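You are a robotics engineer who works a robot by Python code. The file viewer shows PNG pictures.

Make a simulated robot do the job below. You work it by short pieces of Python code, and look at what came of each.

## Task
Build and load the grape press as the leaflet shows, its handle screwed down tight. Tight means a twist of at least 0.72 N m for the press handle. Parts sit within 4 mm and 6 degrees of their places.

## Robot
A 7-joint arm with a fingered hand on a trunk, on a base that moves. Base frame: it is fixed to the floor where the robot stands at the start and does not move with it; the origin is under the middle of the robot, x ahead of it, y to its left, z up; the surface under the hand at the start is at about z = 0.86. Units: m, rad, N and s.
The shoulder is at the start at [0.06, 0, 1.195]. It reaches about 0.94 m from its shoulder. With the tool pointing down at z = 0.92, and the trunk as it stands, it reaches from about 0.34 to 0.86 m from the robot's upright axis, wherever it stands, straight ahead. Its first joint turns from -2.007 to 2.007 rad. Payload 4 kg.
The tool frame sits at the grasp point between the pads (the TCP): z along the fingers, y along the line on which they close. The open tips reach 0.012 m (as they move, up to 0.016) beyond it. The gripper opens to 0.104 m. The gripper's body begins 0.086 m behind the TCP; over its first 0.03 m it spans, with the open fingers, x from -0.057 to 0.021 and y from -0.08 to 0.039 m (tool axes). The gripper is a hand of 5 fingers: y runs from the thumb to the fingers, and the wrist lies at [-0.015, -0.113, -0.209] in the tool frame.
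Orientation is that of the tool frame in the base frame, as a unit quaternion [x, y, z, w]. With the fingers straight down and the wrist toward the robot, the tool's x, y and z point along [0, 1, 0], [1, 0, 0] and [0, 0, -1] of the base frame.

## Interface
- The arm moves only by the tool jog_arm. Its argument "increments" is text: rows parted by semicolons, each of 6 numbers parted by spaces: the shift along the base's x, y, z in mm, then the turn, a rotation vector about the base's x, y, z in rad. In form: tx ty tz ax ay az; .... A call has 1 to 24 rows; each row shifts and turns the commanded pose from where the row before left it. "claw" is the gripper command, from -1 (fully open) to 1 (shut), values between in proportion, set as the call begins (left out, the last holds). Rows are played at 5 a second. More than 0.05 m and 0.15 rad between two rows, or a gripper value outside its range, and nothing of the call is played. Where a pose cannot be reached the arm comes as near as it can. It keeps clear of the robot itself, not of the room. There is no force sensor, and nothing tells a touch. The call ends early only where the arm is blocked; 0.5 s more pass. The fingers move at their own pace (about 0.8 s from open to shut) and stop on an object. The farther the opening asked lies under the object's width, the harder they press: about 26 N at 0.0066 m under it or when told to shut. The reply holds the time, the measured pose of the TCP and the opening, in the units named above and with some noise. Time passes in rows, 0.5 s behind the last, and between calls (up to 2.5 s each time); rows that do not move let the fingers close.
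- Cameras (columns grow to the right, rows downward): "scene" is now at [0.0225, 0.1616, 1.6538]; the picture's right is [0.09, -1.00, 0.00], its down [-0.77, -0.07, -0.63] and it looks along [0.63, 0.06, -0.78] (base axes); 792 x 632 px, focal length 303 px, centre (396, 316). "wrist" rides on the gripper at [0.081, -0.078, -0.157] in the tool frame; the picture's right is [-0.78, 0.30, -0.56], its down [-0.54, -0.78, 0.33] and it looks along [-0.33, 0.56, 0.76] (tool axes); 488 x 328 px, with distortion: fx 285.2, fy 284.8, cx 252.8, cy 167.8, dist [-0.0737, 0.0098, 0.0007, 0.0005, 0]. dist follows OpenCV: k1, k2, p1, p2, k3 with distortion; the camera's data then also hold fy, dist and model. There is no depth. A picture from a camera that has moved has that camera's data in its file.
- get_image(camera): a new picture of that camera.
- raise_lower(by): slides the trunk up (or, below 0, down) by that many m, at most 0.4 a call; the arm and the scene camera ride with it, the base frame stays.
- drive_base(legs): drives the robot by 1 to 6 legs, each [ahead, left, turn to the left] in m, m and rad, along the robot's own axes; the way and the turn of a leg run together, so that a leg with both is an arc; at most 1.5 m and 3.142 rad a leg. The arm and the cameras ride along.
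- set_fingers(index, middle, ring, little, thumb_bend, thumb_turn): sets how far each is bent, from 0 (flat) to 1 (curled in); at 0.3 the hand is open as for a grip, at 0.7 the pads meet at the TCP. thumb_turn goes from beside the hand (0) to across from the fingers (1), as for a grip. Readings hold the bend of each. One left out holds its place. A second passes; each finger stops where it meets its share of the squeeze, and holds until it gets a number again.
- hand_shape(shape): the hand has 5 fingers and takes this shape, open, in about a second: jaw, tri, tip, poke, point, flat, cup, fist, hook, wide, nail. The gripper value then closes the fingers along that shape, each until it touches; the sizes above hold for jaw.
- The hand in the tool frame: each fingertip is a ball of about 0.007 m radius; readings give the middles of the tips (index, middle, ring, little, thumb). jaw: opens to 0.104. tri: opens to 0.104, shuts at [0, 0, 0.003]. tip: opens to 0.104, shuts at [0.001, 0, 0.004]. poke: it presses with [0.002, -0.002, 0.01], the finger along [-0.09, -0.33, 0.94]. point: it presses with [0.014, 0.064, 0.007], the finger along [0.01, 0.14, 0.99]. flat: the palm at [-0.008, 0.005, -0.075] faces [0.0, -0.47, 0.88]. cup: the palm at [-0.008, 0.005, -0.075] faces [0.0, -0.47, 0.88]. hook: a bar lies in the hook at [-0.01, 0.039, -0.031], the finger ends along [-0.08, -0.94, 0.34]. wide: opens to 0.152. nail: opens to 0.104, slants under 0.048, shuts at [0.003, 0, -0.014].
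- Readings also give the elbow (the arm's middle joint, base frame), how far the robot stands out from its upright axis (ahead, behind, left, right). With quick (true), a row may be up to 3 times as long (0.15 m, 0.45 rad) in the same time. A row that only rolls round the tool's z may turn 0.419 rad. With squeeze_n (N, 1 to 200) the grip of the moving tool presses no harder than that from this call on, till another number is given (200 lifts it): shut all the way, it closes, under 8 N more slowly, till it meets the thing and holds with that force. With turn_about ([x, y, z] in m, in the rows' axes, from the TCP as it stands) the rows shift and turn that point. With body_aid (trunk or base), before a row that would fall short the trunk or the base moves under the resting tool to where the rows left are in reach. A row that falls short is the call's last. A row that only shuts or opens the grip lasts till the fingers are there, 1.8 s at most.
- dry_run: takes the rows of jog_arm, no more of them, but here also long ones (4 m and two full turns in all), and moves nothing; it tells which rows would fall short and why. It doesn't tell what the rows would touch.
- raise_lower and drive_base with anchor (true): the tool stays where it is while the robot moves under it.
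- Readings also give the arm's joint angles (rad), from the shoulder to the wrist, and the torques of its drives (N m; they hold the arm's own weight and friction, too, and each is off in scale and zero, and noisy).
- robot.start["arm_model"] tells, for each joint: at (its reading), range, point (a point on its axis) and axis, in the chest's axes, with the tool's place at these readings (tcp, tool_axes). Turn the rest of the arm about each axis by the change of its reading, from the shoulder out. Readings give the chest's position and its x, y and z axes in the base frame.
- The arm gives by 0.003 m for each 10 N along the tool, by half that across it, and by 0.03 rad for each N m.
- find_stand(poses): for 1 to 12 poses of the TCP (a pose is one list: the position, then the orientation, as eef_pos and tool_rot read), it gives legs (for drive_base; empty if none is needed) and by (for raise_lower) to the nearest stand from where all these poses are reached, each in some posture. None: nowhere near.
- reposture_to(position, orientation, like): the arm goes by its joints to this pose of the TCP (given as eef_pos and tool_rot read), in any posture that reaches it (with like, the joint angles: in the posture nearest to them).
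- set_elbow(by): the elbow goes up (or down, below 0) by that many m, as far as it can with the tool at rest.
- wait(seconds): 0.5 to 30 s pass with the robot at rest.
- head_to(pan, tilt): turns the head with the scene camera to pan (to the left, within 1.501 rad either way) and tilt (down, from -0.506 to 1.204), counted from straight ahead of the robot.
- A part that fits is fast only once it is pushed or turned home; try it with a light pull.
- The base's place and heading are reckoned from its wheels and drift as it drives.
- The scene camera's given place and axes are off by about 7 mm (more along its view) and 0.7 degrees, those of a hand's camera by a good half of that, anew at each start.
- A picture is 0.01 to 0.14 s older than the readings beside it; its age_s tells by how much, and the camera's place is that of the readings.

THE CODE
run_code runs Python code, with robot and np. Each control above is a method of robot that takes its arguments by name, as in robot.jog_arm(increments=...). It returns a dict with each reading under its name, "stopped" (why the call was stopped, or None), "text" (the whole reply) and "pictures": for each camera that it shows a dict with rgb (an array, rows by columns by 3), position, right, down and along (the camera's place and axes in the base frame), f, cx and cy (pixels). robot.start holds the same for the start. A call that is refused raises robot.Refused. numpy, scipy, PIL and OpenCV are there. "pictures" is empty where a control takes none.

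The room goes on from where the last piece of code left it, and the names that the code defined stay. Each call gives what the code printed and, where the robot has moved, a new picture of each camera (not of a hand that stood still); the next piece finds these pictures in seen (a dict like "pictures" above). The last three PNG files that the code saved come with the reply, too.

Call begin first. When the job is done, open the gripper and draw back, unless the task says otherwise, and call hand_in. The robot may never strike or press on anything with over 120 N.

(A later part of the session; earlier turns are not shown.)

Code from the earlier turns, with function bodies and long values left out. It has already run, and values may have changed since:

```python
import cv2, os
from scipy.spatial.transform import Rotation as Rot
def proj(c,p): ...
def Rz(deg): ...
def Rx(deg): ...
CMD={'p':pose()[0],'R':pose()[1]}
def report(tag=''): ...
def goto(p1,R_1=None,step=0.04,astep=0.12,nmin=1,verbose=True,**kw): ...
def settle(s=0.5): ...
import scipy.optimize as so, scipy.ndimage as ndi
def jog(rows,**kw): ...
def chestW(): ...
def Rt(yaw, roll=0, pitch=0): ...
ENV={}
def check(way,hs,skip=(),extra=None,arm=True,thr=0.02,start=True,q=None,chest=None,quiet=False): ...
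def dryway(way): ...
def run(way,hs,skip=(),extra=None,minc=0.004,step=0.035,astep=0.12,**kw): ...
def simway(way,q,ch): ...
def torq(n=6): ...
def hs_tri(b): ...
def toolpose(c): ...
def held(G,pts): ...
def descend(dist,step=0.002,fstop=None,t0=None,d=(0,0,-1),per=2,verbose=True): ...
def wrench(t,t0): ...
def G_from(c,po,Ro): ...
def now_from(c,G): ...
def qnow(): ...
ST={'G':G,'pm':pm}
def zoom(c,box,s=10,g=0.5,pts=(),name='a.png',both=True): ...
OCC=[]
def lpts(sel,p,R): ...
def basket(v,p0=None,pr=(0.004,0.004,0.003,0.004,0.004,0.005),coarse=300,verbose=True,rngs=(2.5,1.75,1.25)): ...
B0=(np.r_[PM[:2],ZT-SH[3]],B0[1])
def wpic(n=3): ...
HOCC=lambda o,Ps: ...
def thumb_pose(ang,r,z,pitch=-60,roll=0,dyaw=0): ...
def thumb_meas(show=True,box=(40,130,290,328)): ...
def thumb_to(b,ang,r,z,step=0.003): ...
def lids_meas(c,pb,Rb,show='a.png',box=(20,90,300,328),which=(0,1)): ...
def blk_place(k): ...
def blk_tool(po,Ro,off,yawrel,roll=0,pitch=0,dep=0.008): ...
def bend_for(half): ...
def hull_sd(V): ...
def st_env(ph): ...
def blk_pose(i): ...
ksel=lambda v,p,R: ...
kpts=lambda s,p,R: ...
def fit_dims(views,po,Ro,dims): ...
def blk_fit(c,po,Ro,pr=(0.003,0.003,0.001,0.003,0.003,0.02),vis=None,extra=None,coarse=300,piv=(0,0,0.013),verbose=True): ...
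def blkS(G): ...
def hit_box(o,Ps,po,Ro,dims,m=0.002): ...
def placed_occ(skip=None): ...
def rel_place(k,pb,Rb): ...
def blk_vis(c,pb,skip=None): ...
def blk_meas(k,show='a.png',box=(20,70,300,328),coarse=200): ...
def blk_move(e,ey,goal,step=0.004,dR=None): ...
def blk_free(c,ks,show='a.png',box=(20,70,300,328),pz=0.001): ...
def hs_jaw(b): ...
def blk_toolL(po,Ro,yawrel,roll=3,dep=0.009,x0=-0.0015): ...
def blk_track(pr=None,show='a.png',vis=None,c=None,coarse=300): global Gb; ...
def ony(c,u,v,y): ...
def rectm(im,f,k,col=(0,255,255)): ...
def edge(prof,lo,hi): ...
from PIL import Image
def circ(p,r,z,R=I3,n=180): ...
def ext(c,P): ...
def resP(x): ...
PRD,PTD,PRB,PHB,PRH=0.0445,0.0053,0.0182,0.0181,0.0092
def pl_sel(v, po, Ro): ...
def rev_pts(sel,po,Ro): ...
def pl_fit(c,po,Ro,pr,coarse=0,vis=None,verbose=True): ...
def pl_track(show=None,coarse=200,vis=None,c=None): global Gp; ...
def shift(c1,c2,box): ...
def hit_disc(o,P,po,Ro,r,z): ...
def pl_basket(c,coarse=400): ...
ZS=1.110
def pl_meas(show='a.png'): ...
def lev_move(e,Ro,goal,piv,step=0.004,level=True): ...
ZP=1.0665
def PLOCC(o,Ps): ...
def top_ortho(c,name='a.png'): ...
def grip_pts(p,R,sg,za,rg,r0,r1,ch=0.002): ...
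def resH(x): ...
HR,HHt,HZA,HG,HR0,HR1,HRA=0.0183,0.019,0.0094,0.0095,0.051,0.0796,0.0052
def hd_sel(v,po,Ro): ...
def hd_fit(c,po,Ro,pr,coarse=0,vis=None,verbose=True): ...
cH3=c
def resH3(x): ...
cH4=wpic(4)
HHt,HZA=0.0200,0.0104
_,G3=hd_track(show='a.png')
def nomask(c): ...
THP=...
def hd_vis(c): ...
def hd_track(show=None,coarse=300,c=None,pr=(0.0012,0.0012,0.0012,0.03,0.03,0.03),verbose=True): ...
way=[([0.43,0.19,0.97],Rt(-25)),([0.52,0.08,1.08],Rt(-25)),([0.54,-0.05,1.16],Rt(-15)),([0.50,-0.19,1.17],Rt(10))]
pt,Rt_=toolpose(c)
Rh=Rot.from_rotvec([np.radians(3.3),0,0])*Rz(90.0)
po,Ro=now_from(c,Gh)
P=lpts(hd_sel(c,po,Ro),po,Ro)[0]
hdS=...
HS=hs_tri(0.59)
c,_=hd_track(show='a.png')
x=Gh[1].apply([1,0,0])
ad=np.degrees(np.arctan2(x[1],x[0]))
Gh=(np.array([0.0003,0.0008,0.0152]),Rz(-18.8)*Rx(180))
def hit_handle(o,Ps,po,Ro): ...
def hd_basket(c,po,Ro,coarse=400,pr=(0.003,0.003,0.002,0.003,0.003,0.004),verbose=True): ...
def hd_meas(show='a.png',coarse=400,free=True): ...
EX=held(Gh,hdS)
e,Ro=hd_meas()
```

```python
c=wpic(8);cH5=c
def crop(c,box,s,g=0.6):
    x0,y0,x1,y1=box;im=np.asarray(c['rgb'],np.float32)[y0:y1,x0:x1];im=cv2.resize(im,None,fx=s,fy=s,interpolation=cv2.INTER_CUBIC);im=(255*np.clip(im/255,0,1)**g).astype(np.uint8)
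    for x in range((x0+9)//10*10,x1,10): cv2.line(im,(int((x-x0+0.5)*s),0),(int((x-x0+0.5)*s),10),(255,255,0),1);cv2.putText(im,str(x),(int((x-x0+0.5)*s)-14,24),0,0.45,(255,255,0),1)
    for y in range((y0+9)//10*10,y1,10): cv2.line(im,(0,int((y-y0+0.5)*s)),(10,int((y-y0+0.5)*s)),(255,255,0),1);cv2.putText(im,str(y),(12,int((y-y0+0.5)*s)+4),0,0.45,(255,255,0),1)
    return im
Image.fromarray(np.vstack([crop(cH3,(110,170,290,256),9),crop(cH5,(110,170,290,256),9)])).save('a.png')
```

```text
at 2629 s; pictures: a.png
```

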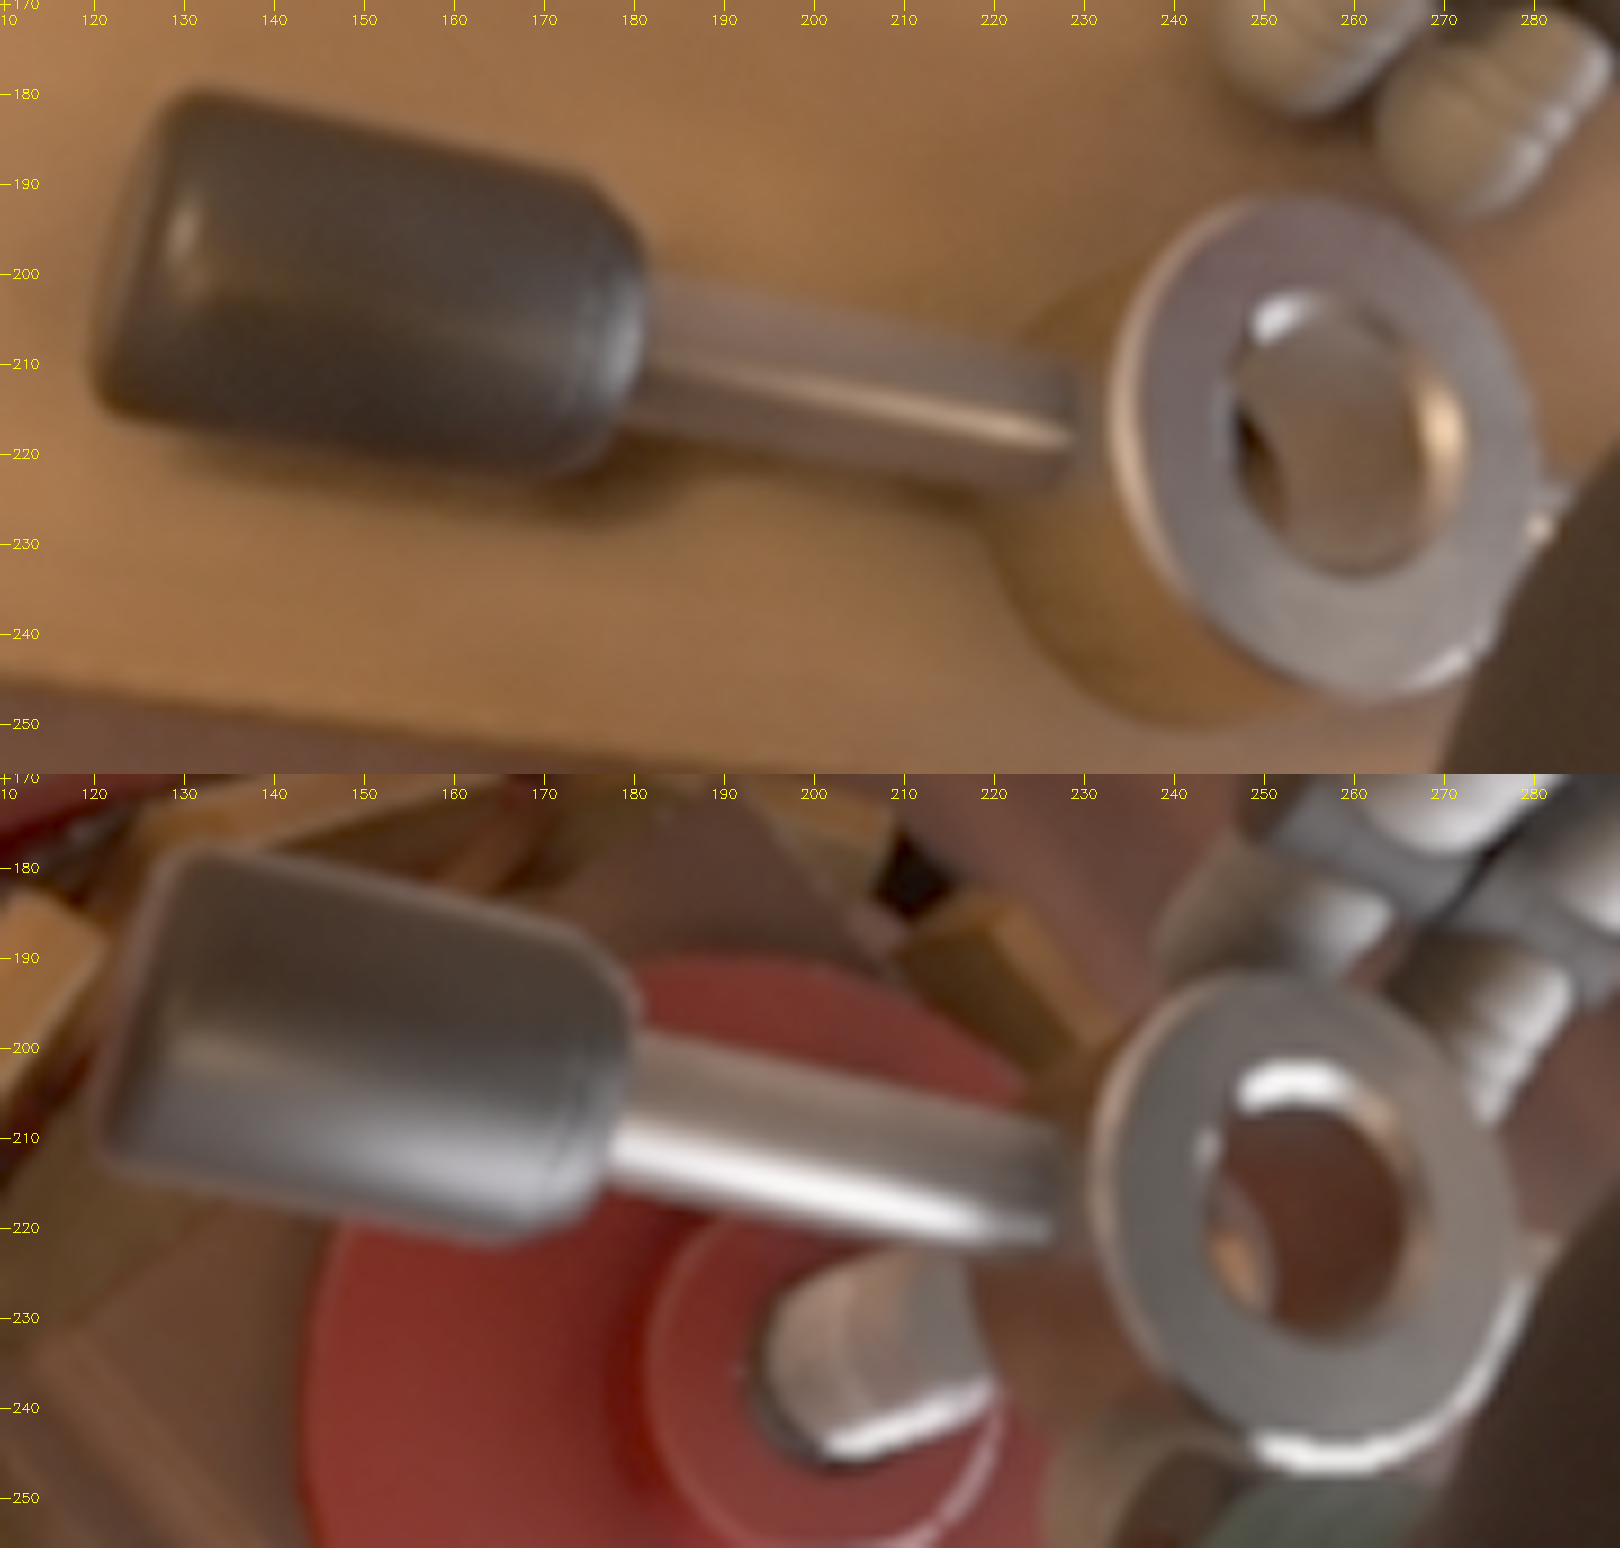

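```python
def feats(c,p,R):
    return np.r_[ext(c,grip_pts(p,R,1,HZA,HG,HR0,HR1)),ext(c,circ(p,HR,HHt-0.001,R)),ext(c,circ(p,HR,0.001,R))[0]]
f3=np.array([119.3,181.5,179.2,222.6,232.6,280.8,191.2,247.5,219.3]);f5=np.array([120.1,180.8,177.4,222.0,230.6,278.2,191.3,246.9,216.7])
s3=so.least_squares(lambda x:feats(cH3,np.r_[x[:2],0.8697],Rz(np.degrees(x[2]*10)))-f3,[0.396,0.206,0.1566],x_scale=0.001);bias=s3.fun;print(np.round(bias,1))
po,Ro=now_from(cH5,Gh)
def r5(x): return np.r_[(feats(cH5,po+x[:3],Rot.from_rotvec(x[3:]*10)*Ro)-bias-f5)/0.35,x[:3]/0.0012,x[3:]*10/0.05]
s=so.least_squares(r5,np.zeros(6),x_scale=0.001);G=G_from(cH5,po+s.x[:3],Rot.from_rotvec(s.x[3:]*10)*Ro);x=G[1].apply([1,0,0])
print(np.round(s.fun,1),np.round(G[0]*1000,1),np.round(np.degrees(G[1].apply([0,0,1])[:2]),1),np.degrees(np.arctan2(x[1],x[0])),np.round(np.sqrt(np.diag(np.linalg.inv(s.jac.T@s.jac)))*[1000,1000,1000,573,573,573],1))
```

```text
[ 1.  -0.7  0.2 -0.2  0.2 -0.4 -0.4  0.4 -0.4]
[-1.5  0.6  1.5 -2.3  0.4 -1.4  0.7  0.1  1.8  0.1 -0.2  0.6  0.2  0.2 -0.2] [ 0.   0.8 14.5] [-0.8  0.3] -18.32814826069464 [0.5 0.4 0.4 1.2 1.4 0.3]
at 2629 s; pictures: none, as the robot has not moved
```

```python
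Gh=(np.array([0.0001,0.0008,0.0147]),G[1]);EX=held(Gh,hdS)
e,Ro=hd_meas(None,free=False)
lev_move(e,Ro,[0,0,0.015],Gh[0],step=0.004)
e,Ro=hd_meas(None,free=False)
def turn_hub(deg,dp=(0,0,0),astep=0.035,**kw):
    R=Rz(deg)*CMD['R'];return goto(CMD['p']+CMD['R'].apply(Gh[0])-R.apply(Gh[0])+np.array(dp),R,step=0.002,astep=astep,verbose=False,**kw)
w=[];p,R=CMD['p'],CMD['R']
for k in range(1,8):
    R1=Rz(-20*k)*R;w.append((p+R.apply(Gh[0])-R1.apply(Gh[0])-[0,0,0.02],R1))
check(w,HS,skip=('rod',),extra=EX,thr=0.05);print(dryway(w)[:200])
```

```text
basket shift mm [-0.6  1.5  0.8] rot [ 0.02 -0.04 -0.18] (279, 463, 0.41)
  hub-tip mm [ 1.3 -1.2 32.1] lean [ 0.7 -1. ]
  basket shift mm [ 0.   0.7 -0.1] rot [ 0.05 -0.21 -0.27] (298, 488, 0.45)
  hub-tip mm [-1.1  0.2 15.7] lean [-0.2 -0. ]
clearance: {'boss': (14, 'held', 0), 'plate': (26, 'held', 0), 'bF': (33, 'held', 3), 'bN': (33, 'held', 1), 'ledge': (37, 'held', 6)} ik err 0.0000 margin 0.69 minq6 0.41 q [-0.4   1.12 -1.46  1.44  0.5   1.27  1.2 ]
every row is in reach
at 2631 s; pictures: scene, wrist
```

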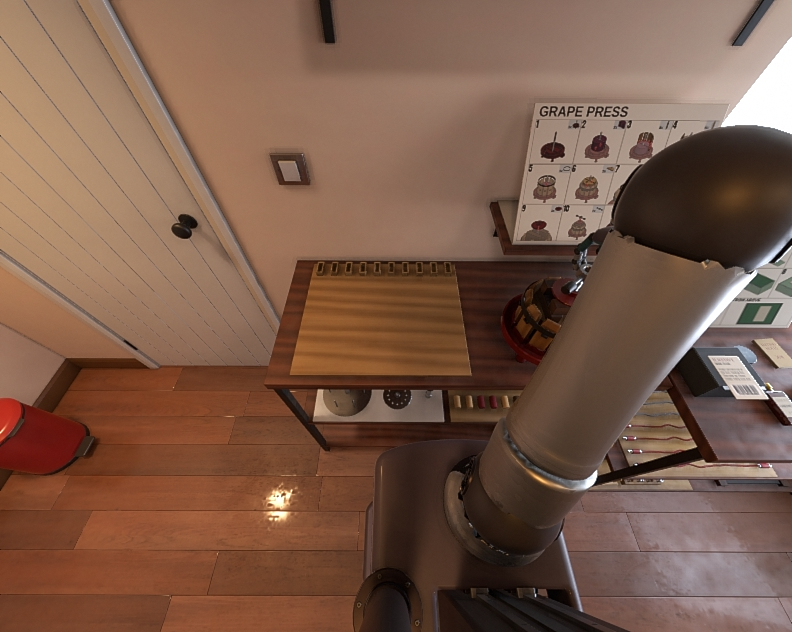

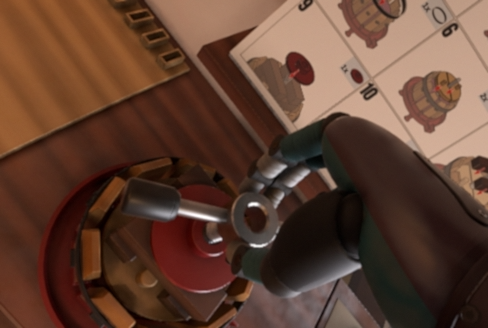

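```python
REH=[]
e,Ro=hd_meas(None,free=False,coarse=200);REH.append((0,e,torq(3),qnow()))
for k in range(1,8):
    turn_hub(-20,astep=0.05);settle();e,Ro=hd_meas(None if k<7 else 'a.png',free=False,coarse=300);REH.append((-20*k,e,torq(3),qnow()));print(k,np.round(qnow(),2))
```

```text
basket shift mm [ 0.   0.6 -0.1] rot [ 0.06 -0.21 -0.27] (299, 488, 0.45)
  hub-tip mm [-1.1  0.2 15.7] lean [-0.2 -0. ]
  basket shift mm [0.5 1.5 0.2] rot [-0.02  0.09 -0.17] (304, 487, 0.45)
  hub-tip mm [-0.  -0.2 16.7] lean [-0.2 -0.2]
1 [ 0.33  0.39 -0.53  1.7   0.95  0.81 -1.37]
  basket shift mm [0.4 1.1 0.2] rot [-0.05  0.31 -0.15] (322, 477, 0.39)
  hub-tip mm [ 0.8  0.3 16. ] lean [0.  0.1]
2 [ 0.14  0.35 -0.65  1.79  0.81  0.57 -0.94]
  basket shift mm [-1.1  1.8 -0.1] rot [ 0.07  0.44 -0.18] (344, 510, 0.41)
  hub-tip mm [ 0.8  0.1 15.4] lean [-0.1  0. ]
3 [-0.2   0.41 -0.96  1.82  0.61  0.47 -0.38]
  basket shift mm [-0.   0.8  0. ] rot [-0.46  0.45 -0.23] (335, 476, 0.39)
  hub-tip mm [ 0.8  0.3 16.2] lean [-0.   0.4]
4 [-0.46  0.61 -1.26  1.79  0.53  0.56  0.11]
  basket shift mm [-0.4  2.9 -0.2] rot [-0.25  0.45 -0.21] (333, 505, 0.54)
  hub-tip mm [-0.  -0.8 15.9] lean [0.2 0.3]
5 [-0.52  0.84 -1.42  1.7   0.52  0.77  0.5 ]
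  basket shift mm [-0.7  2.9 -0.6] rot [-0.34  0.43 -0.21] (312, 449, 0.48)
  hub-tip mm [ 0.7 -0.7 15.8] lean [0.3 0.5]
6 [-0.49  1.   -1.49  1.57  0.52  1.03  0.84]
  basket shift mm [-0.4  3.7  0.2] rot [-0.31  0.63 -0.36] (322, 501, 0.45)
  hub-tip mm [-0.6 -0.8 16.1] lean [0.4 0.3]
7 [-0.4   1.12 -1.54  1.41  0.52  1.32  1.14]
at 2660 s; pictures: scene, wrist, a.png
```

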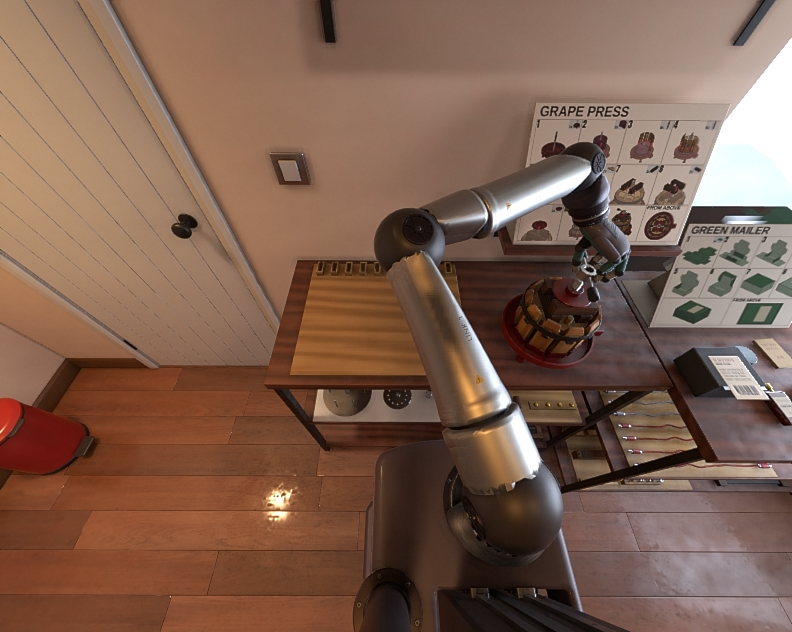

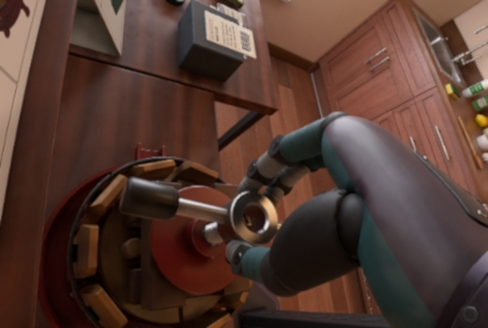

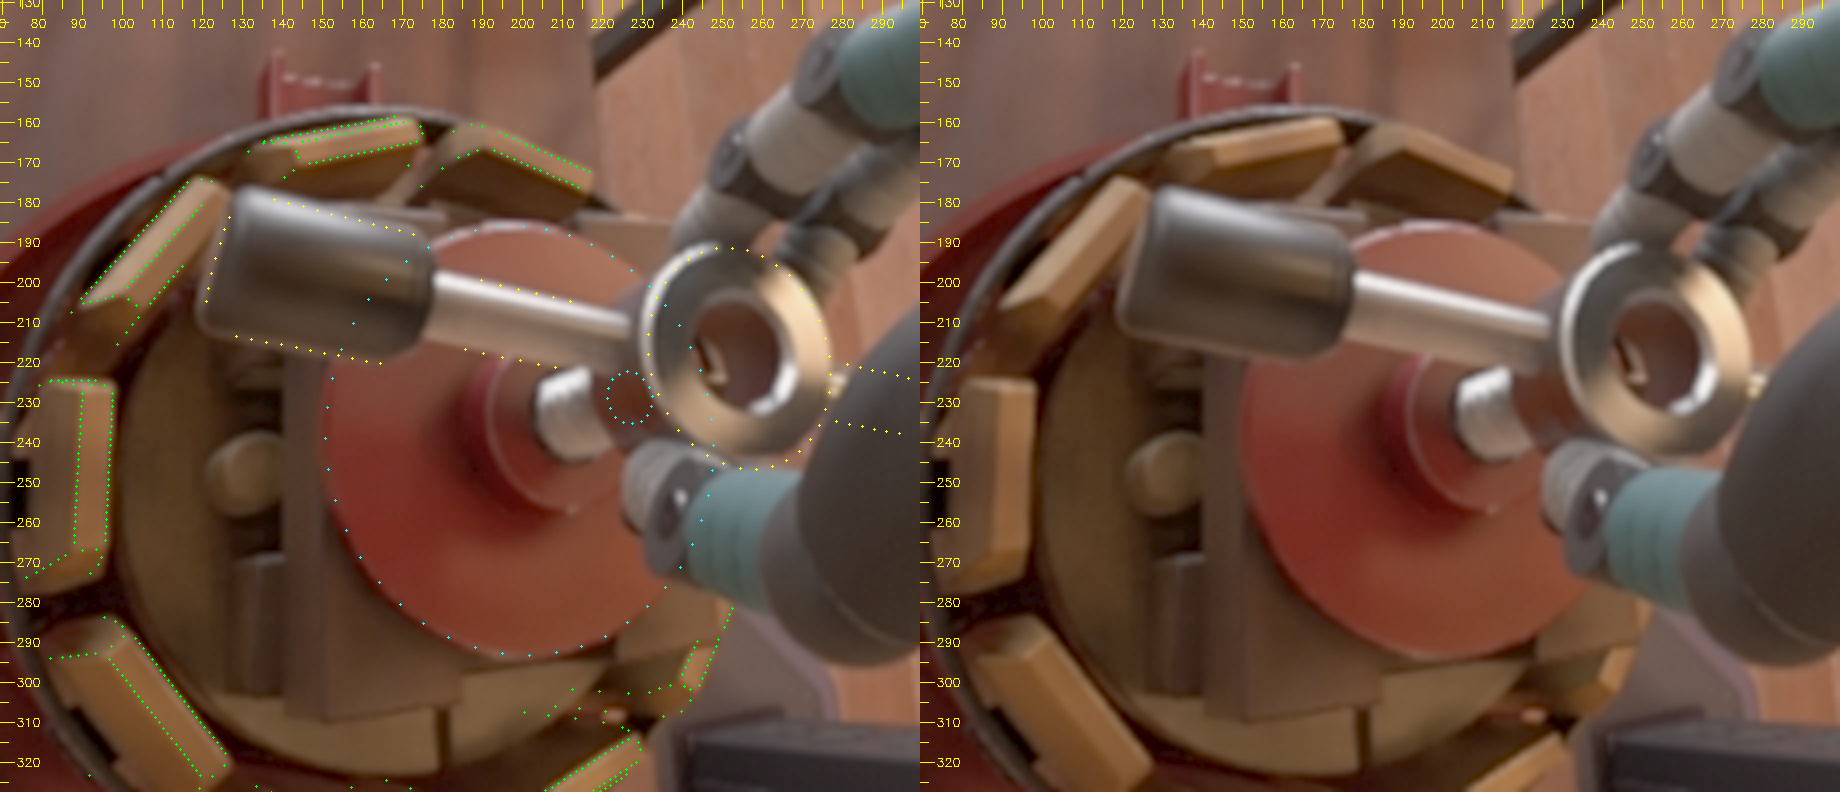

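```python
for k in range(7): turn_hub(20,astep=0.06)
settle();print(np.round(qnow(),2))
e,Ro=hd_meas(None,free=False)
lev_move(e,Ro,[0,0,0.004],Gh[0],step=0.003,level=False)
e,Ro=hd_meas()
```

```text
[ 0.46  0.47 -0.44  1.58  0.94  1.06 -1.65]
  basket shift mm [1.6 1.3 0.6] rot [-0.07 -0.15 -0.25] (300, 485, 0.44)
  hub-tip mm [-1.8  0.6 16.7] lean [0.  0.2]
  basket shift mm [0.7 2.3 0.7] rot [ 0.   -0.13 -0.28] (304, 509, 0.43)
  hub-tip mm [ 0.1 -0.3  3.1] lean [0.1 0. ] | free [ 1.1 -0.4  2.1] [-1.   2.2] slip -0.0
at 2675 s; pictures: scene, wrist, a.png
```

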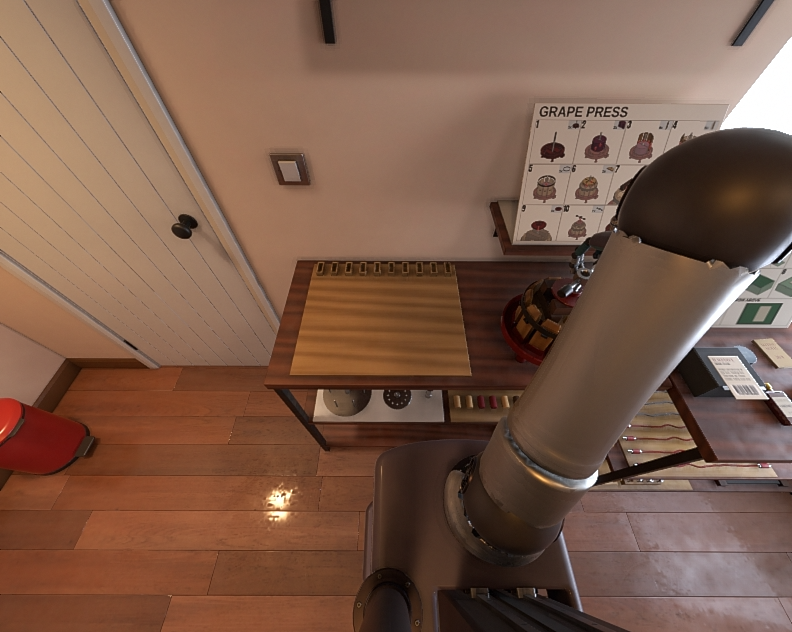

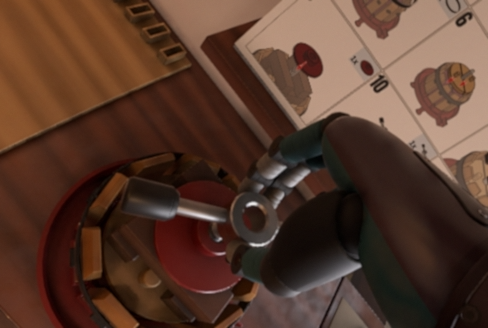

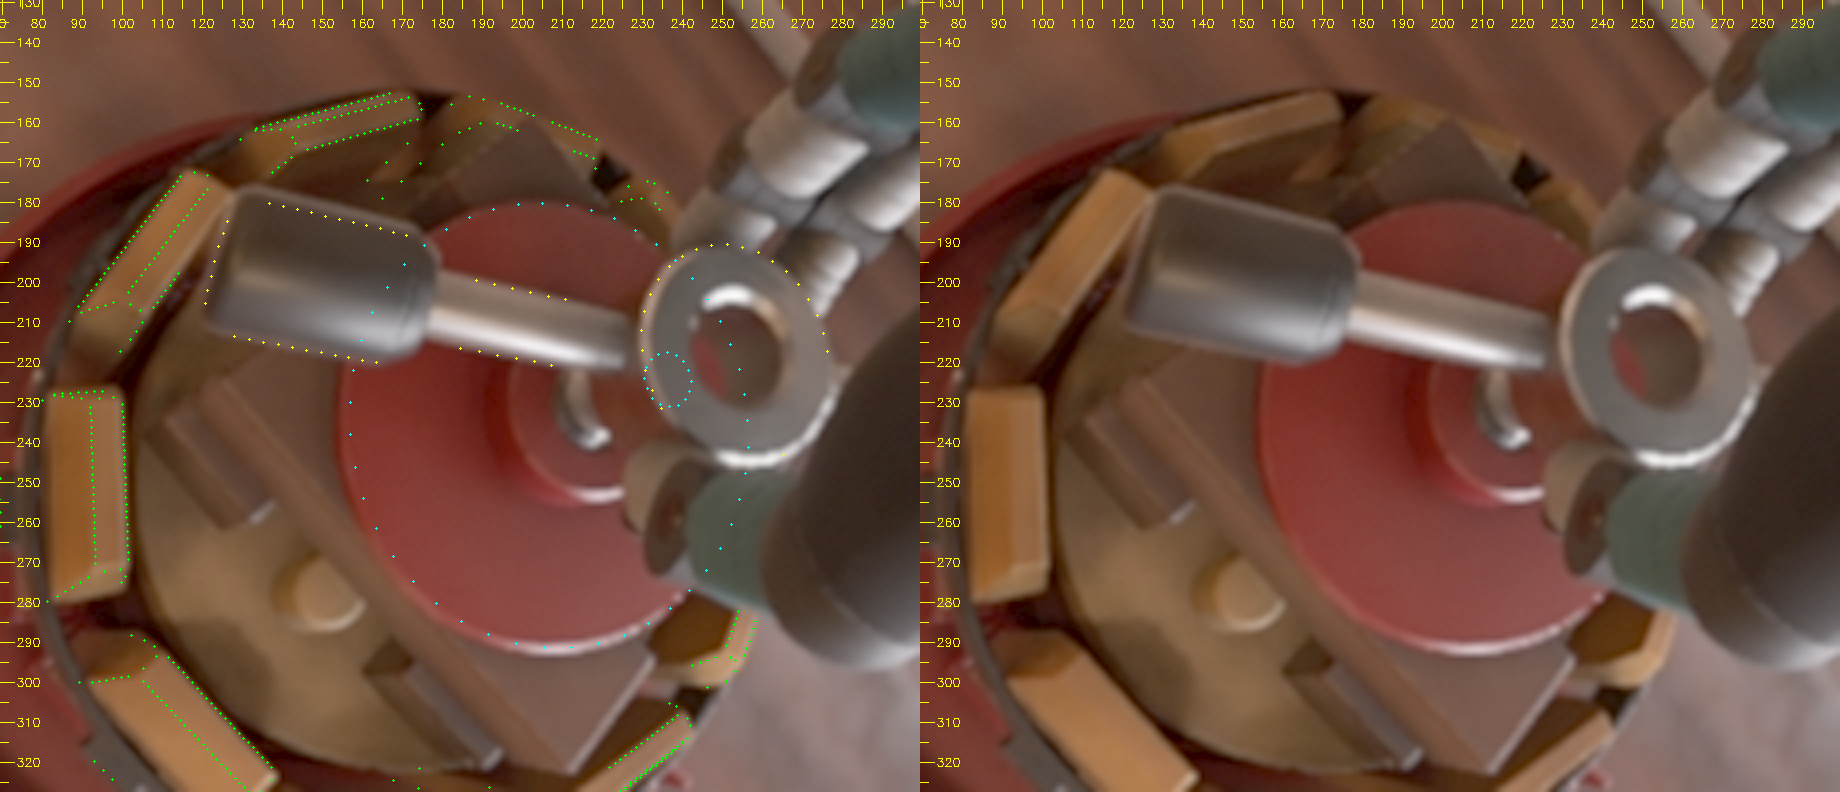

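```python
t0=torq(4)
descend(0.018,0.001,2.5,t0,per=1)
print(np.round(wrench(torq(3),t0),1))
e,Ro=hd_meas()
```

```text
descent (mm,F,dz): [(1.0, -0.1, np.float64(7.3)), (2.0, -0.0, np.float64(8.3)), (3.0, -0.1, np.float64(8.8)), (4.0, -0.1, np.float64(9.8)), (5.0, 0.4, np.float64(8.2)), (6.0, 0.5, np.float64(8.5)), (7.0, 0.4, np.float64(9.3)), (8.0, 0.2, np.float64(8.5)), (9.0, 0.3, np.float64(8.8)), (10.0, -0.1, np.float64(7.3)), (11.0, 1.3, np.float64(8.2)), (12.0, 2.2, np.float64(9.1)), (13.0, 4.2, np.float64(10.2))]
[-1.1  2.2  5.1]
  basket shift mm [0.6 1.1 1.4] rot [-0.04 -0.42 -0.17] (290, 496, 0.43)
  hub-tip mm [ 0.2  0.9 -7.2] lean [-0.1  0.1] | free [-1.4  2.2 -5.5] [ 0.6 -1.8] slip -1.0
at 2685 s; pictures: scene, wrist, a.png
```

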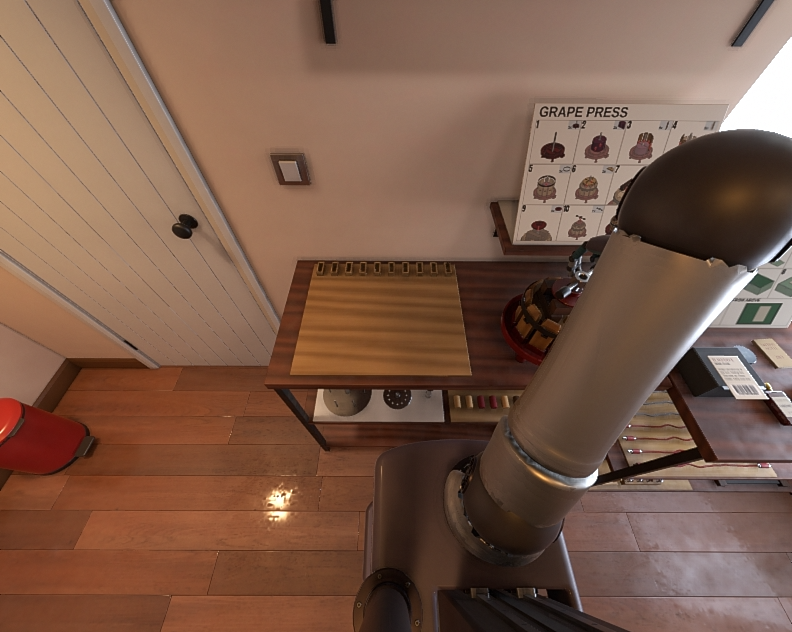

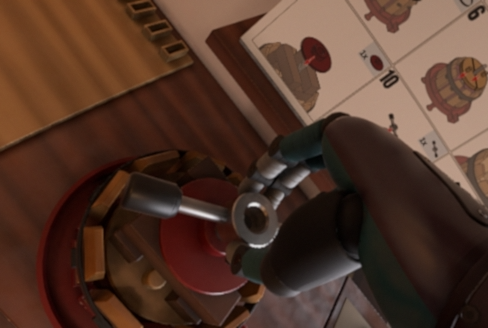

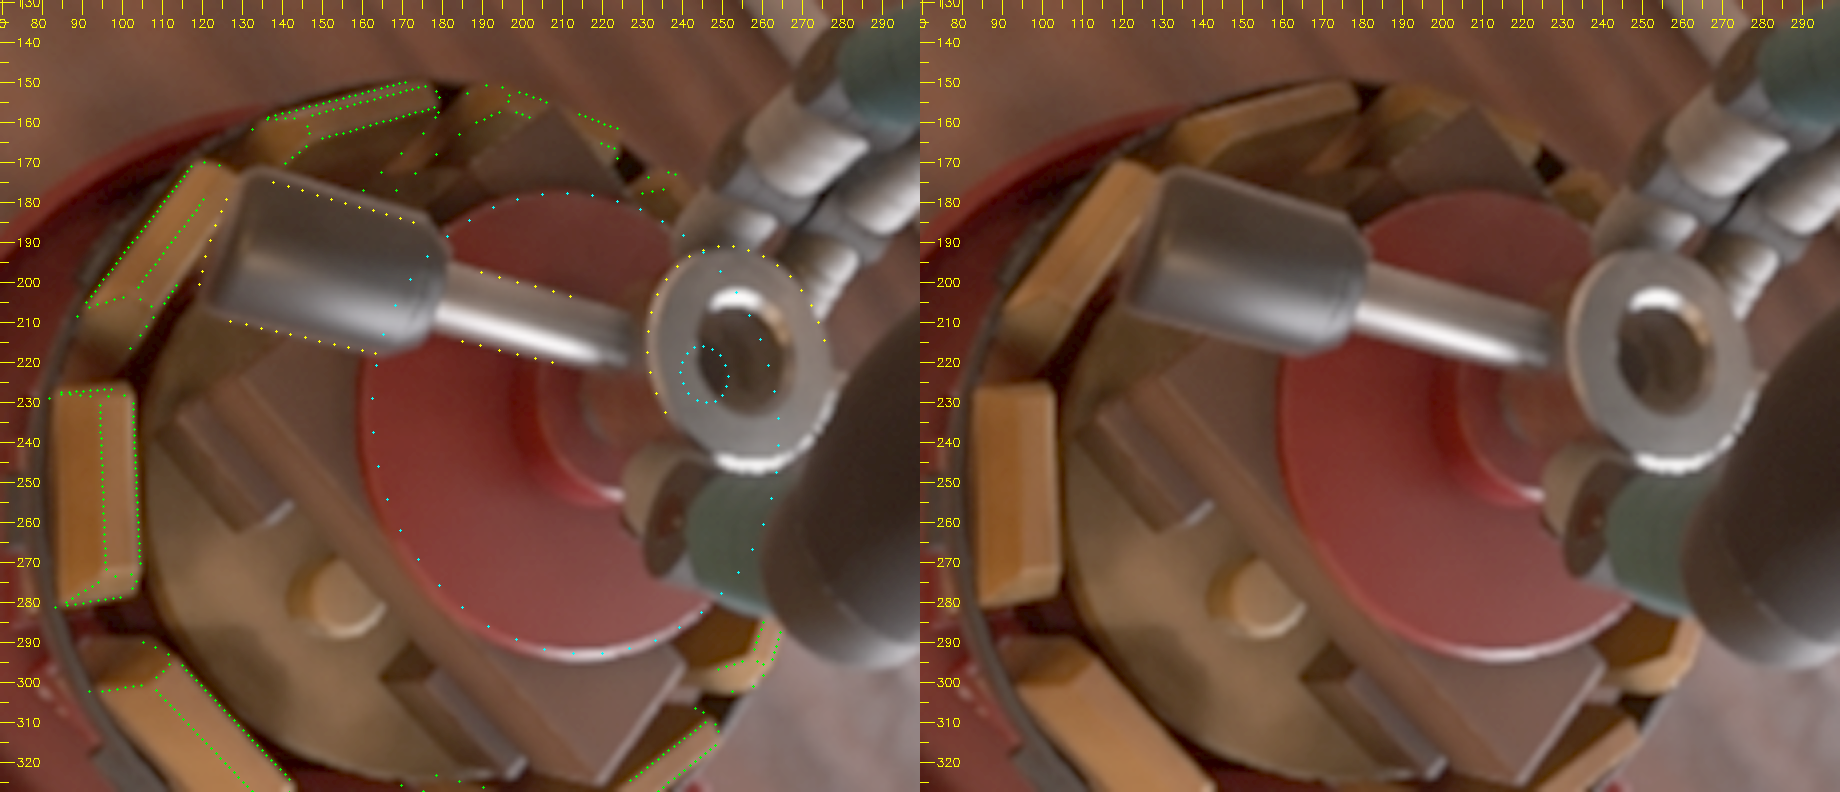

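```python
jog([[-0.5,1.0,0,0,0,0]]);settle()
print(np.round(wrench(torq(4),t0),1))
e,Ro=hd_meas()
```

```text
[-1.3  2.6  5.2]
  basket shift mm [0.7 1.2 1.4] rot [-0.04 -0.4  -0.17] (295, 496, 0.43)
  hub-tip mm [ 0.2  0.9 -7.2] lean [-0.   0.1] | free [-1.6  2.3 -5.3] [ 0.8 -2. ] slip -1.0
at 2688 s; pictures: scene, wrist, a.png
```

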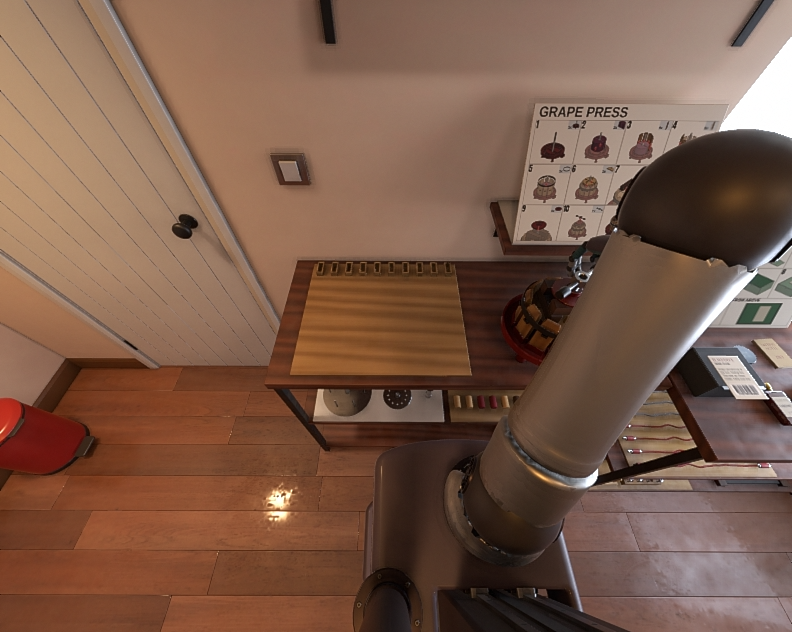

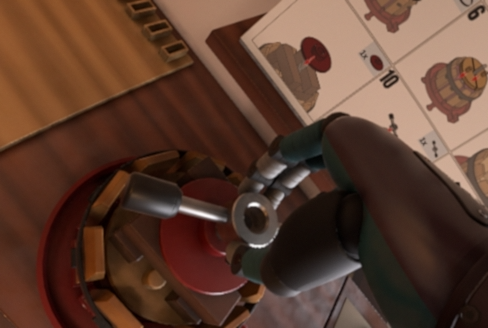

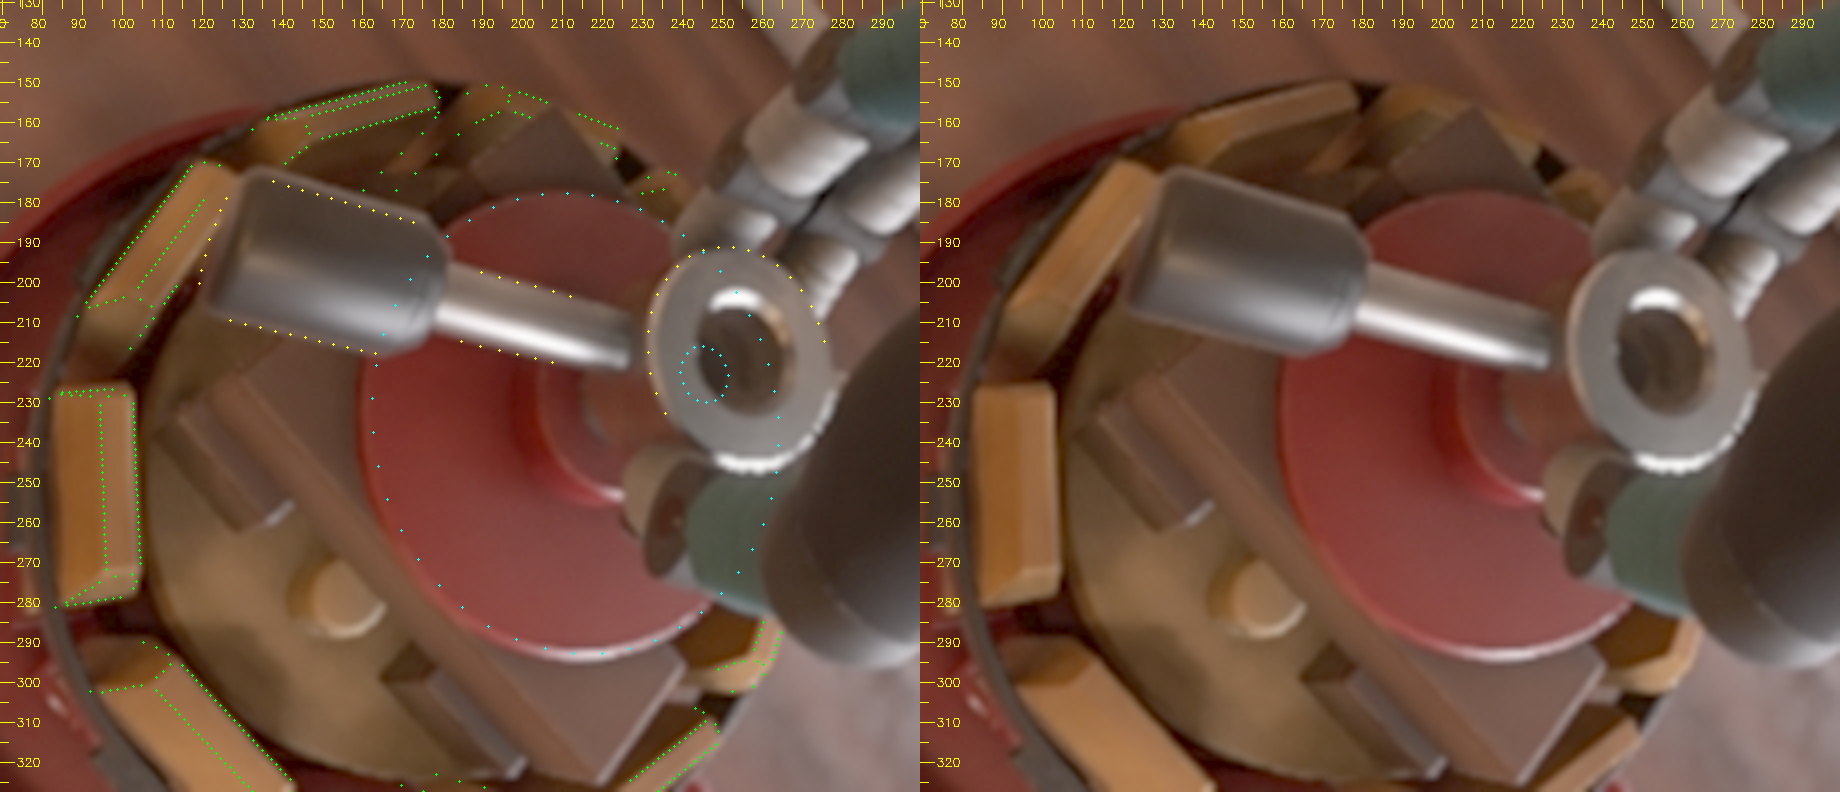

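```python
jog([[-0.3,0.6,0,0,0,0]]*2);settle()
print(np.round(wrench(torq(4),t0),1));report()
e,Ro=hd_meas()
```

```text
[0.9 0.1 4. ]
 cmd [ 0.4917 -0.2725  1.1072] err mm [ 0.9 -4.1 10.1] deg [ 0.1  0.1 -0.2] w 0.028 q [ 0.48  0.5  -0.42  1.62  0.98  1.01 -1.7 ]
  basket shift mm [1.1 1.1 0. ] rot [-0.09 -0.31 -0.15] (288, 480, 0.43)
  hub-tip mm [-0.1  1.3 -7.1] lean [-0.1  0.2] | free [-1.7  2.3 -5. ] [ 0.8 -1.6] slip -1.1
at 2691 s; pictures: scene, wrist, a.png
```

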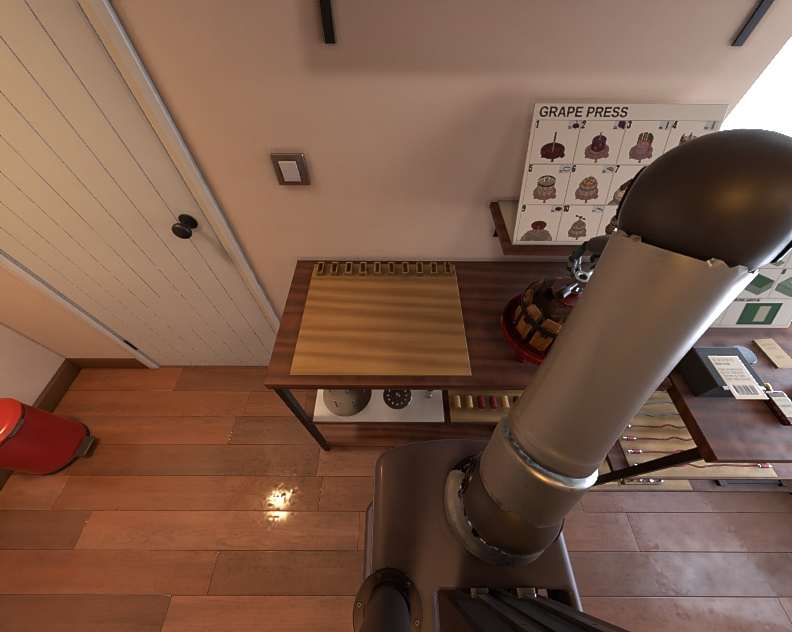

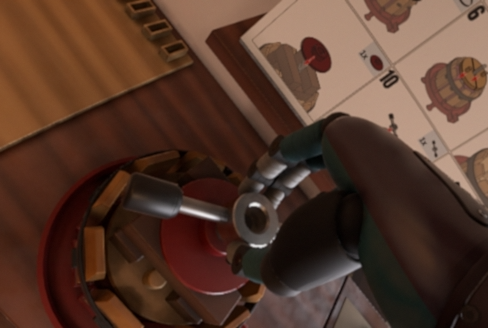

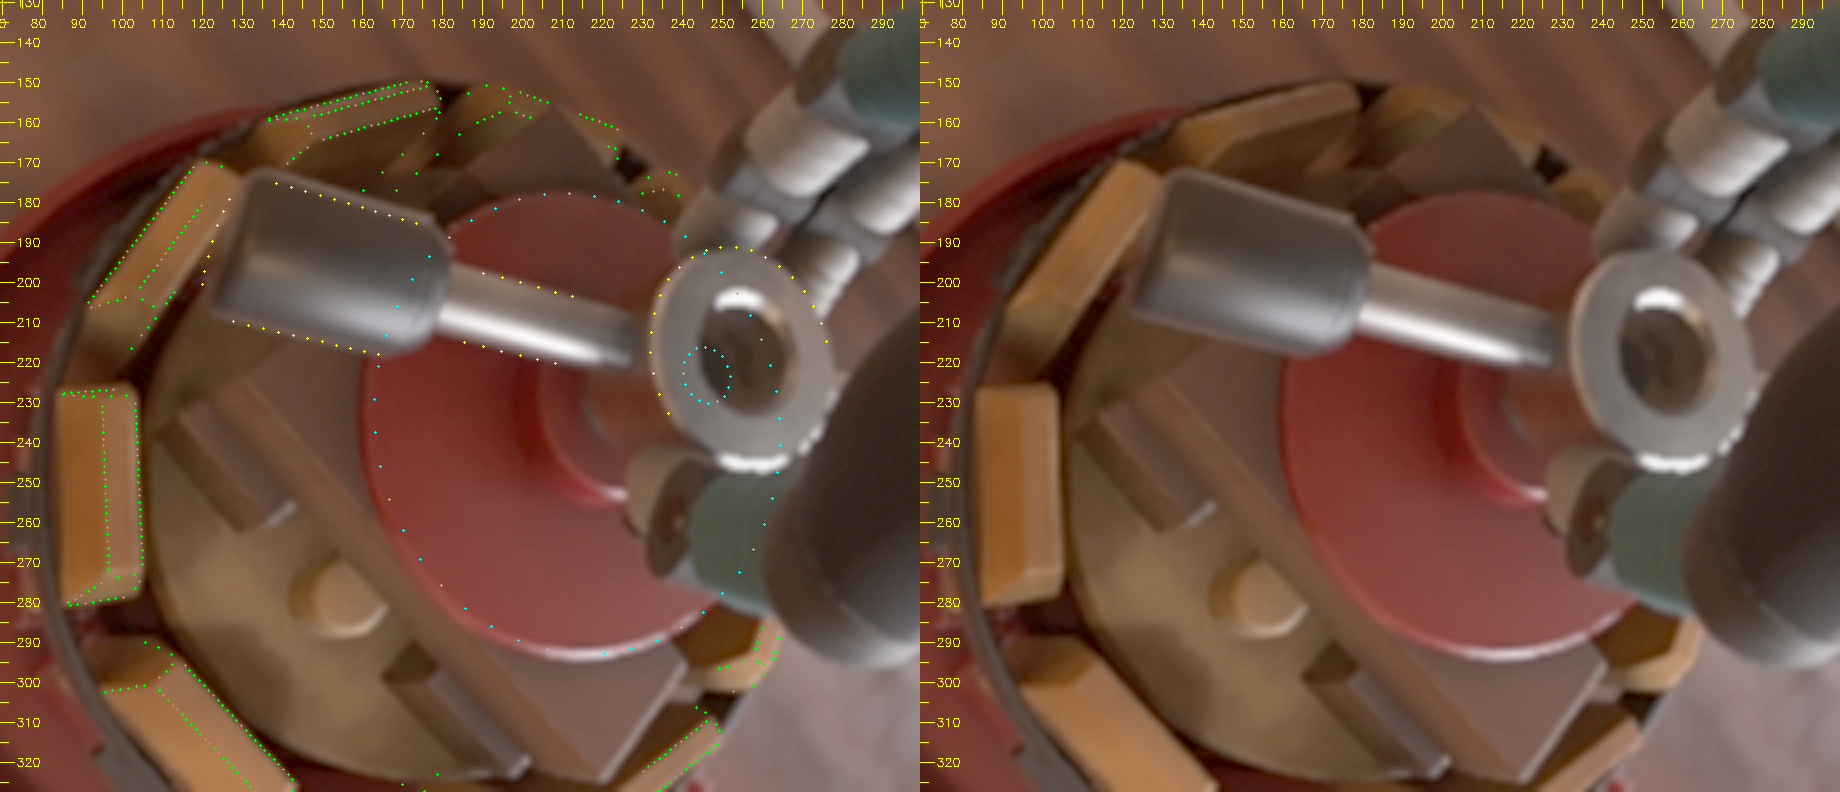

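```python
dT=t0-REH[0][2]
for k in range(1,4):
    d=(REH[k-1][1]-REH[k][1])*[0.6,0.6,0]
    turn_hub(-20,dp=d+[0,0,-0.00025],astep=0.04);settle()
    print(k,'F',np.round(wrench(torq(3),REH[k][2]+dT),1));e,Ro=hd_meas(None if k<3 else 'a.png',coarse=300)
```

```text
1 F [ 4.3 -2.8  2.4]
  basket shift mm [0.  1.2 1. ] rot [-0.37  0.31 -0.26] (302, 508, 0.45)
  hub-tip mm [-0.2  1.  -8. ] lean [-0.4  0.1] | free [-0.3  2.3 -6. ] [ 0.1 -1.5] slip 2.8
2 F [ 4.7 -2.4  3.1]
  basket shift mm [-0.7  2.1  0.6] rot [-0.31  0.25 -0.1 ] (342, 521, 0.42)
  hub-tip mm [-0.2  0.7 -7.9] lean [-0.5  0.4] | free [-0.4  2.  -5.4] [1.5 0.6] slip -1.2
3 F [ 1.7 -3.4  2. ]
  basket shift mm [-0.5  2.7  1. ] rot [ 0.15  0.36 -0.16] (341, 544, 0.39)
  hub-tip mm [ 0.1  0.7 -8. ] lean [-0.4  0.4] | free [ 0.   1.5 -5.9] [1.2 0.3] slip 0.8
at 2704 s; pictures: scene, wrist, a.png
```

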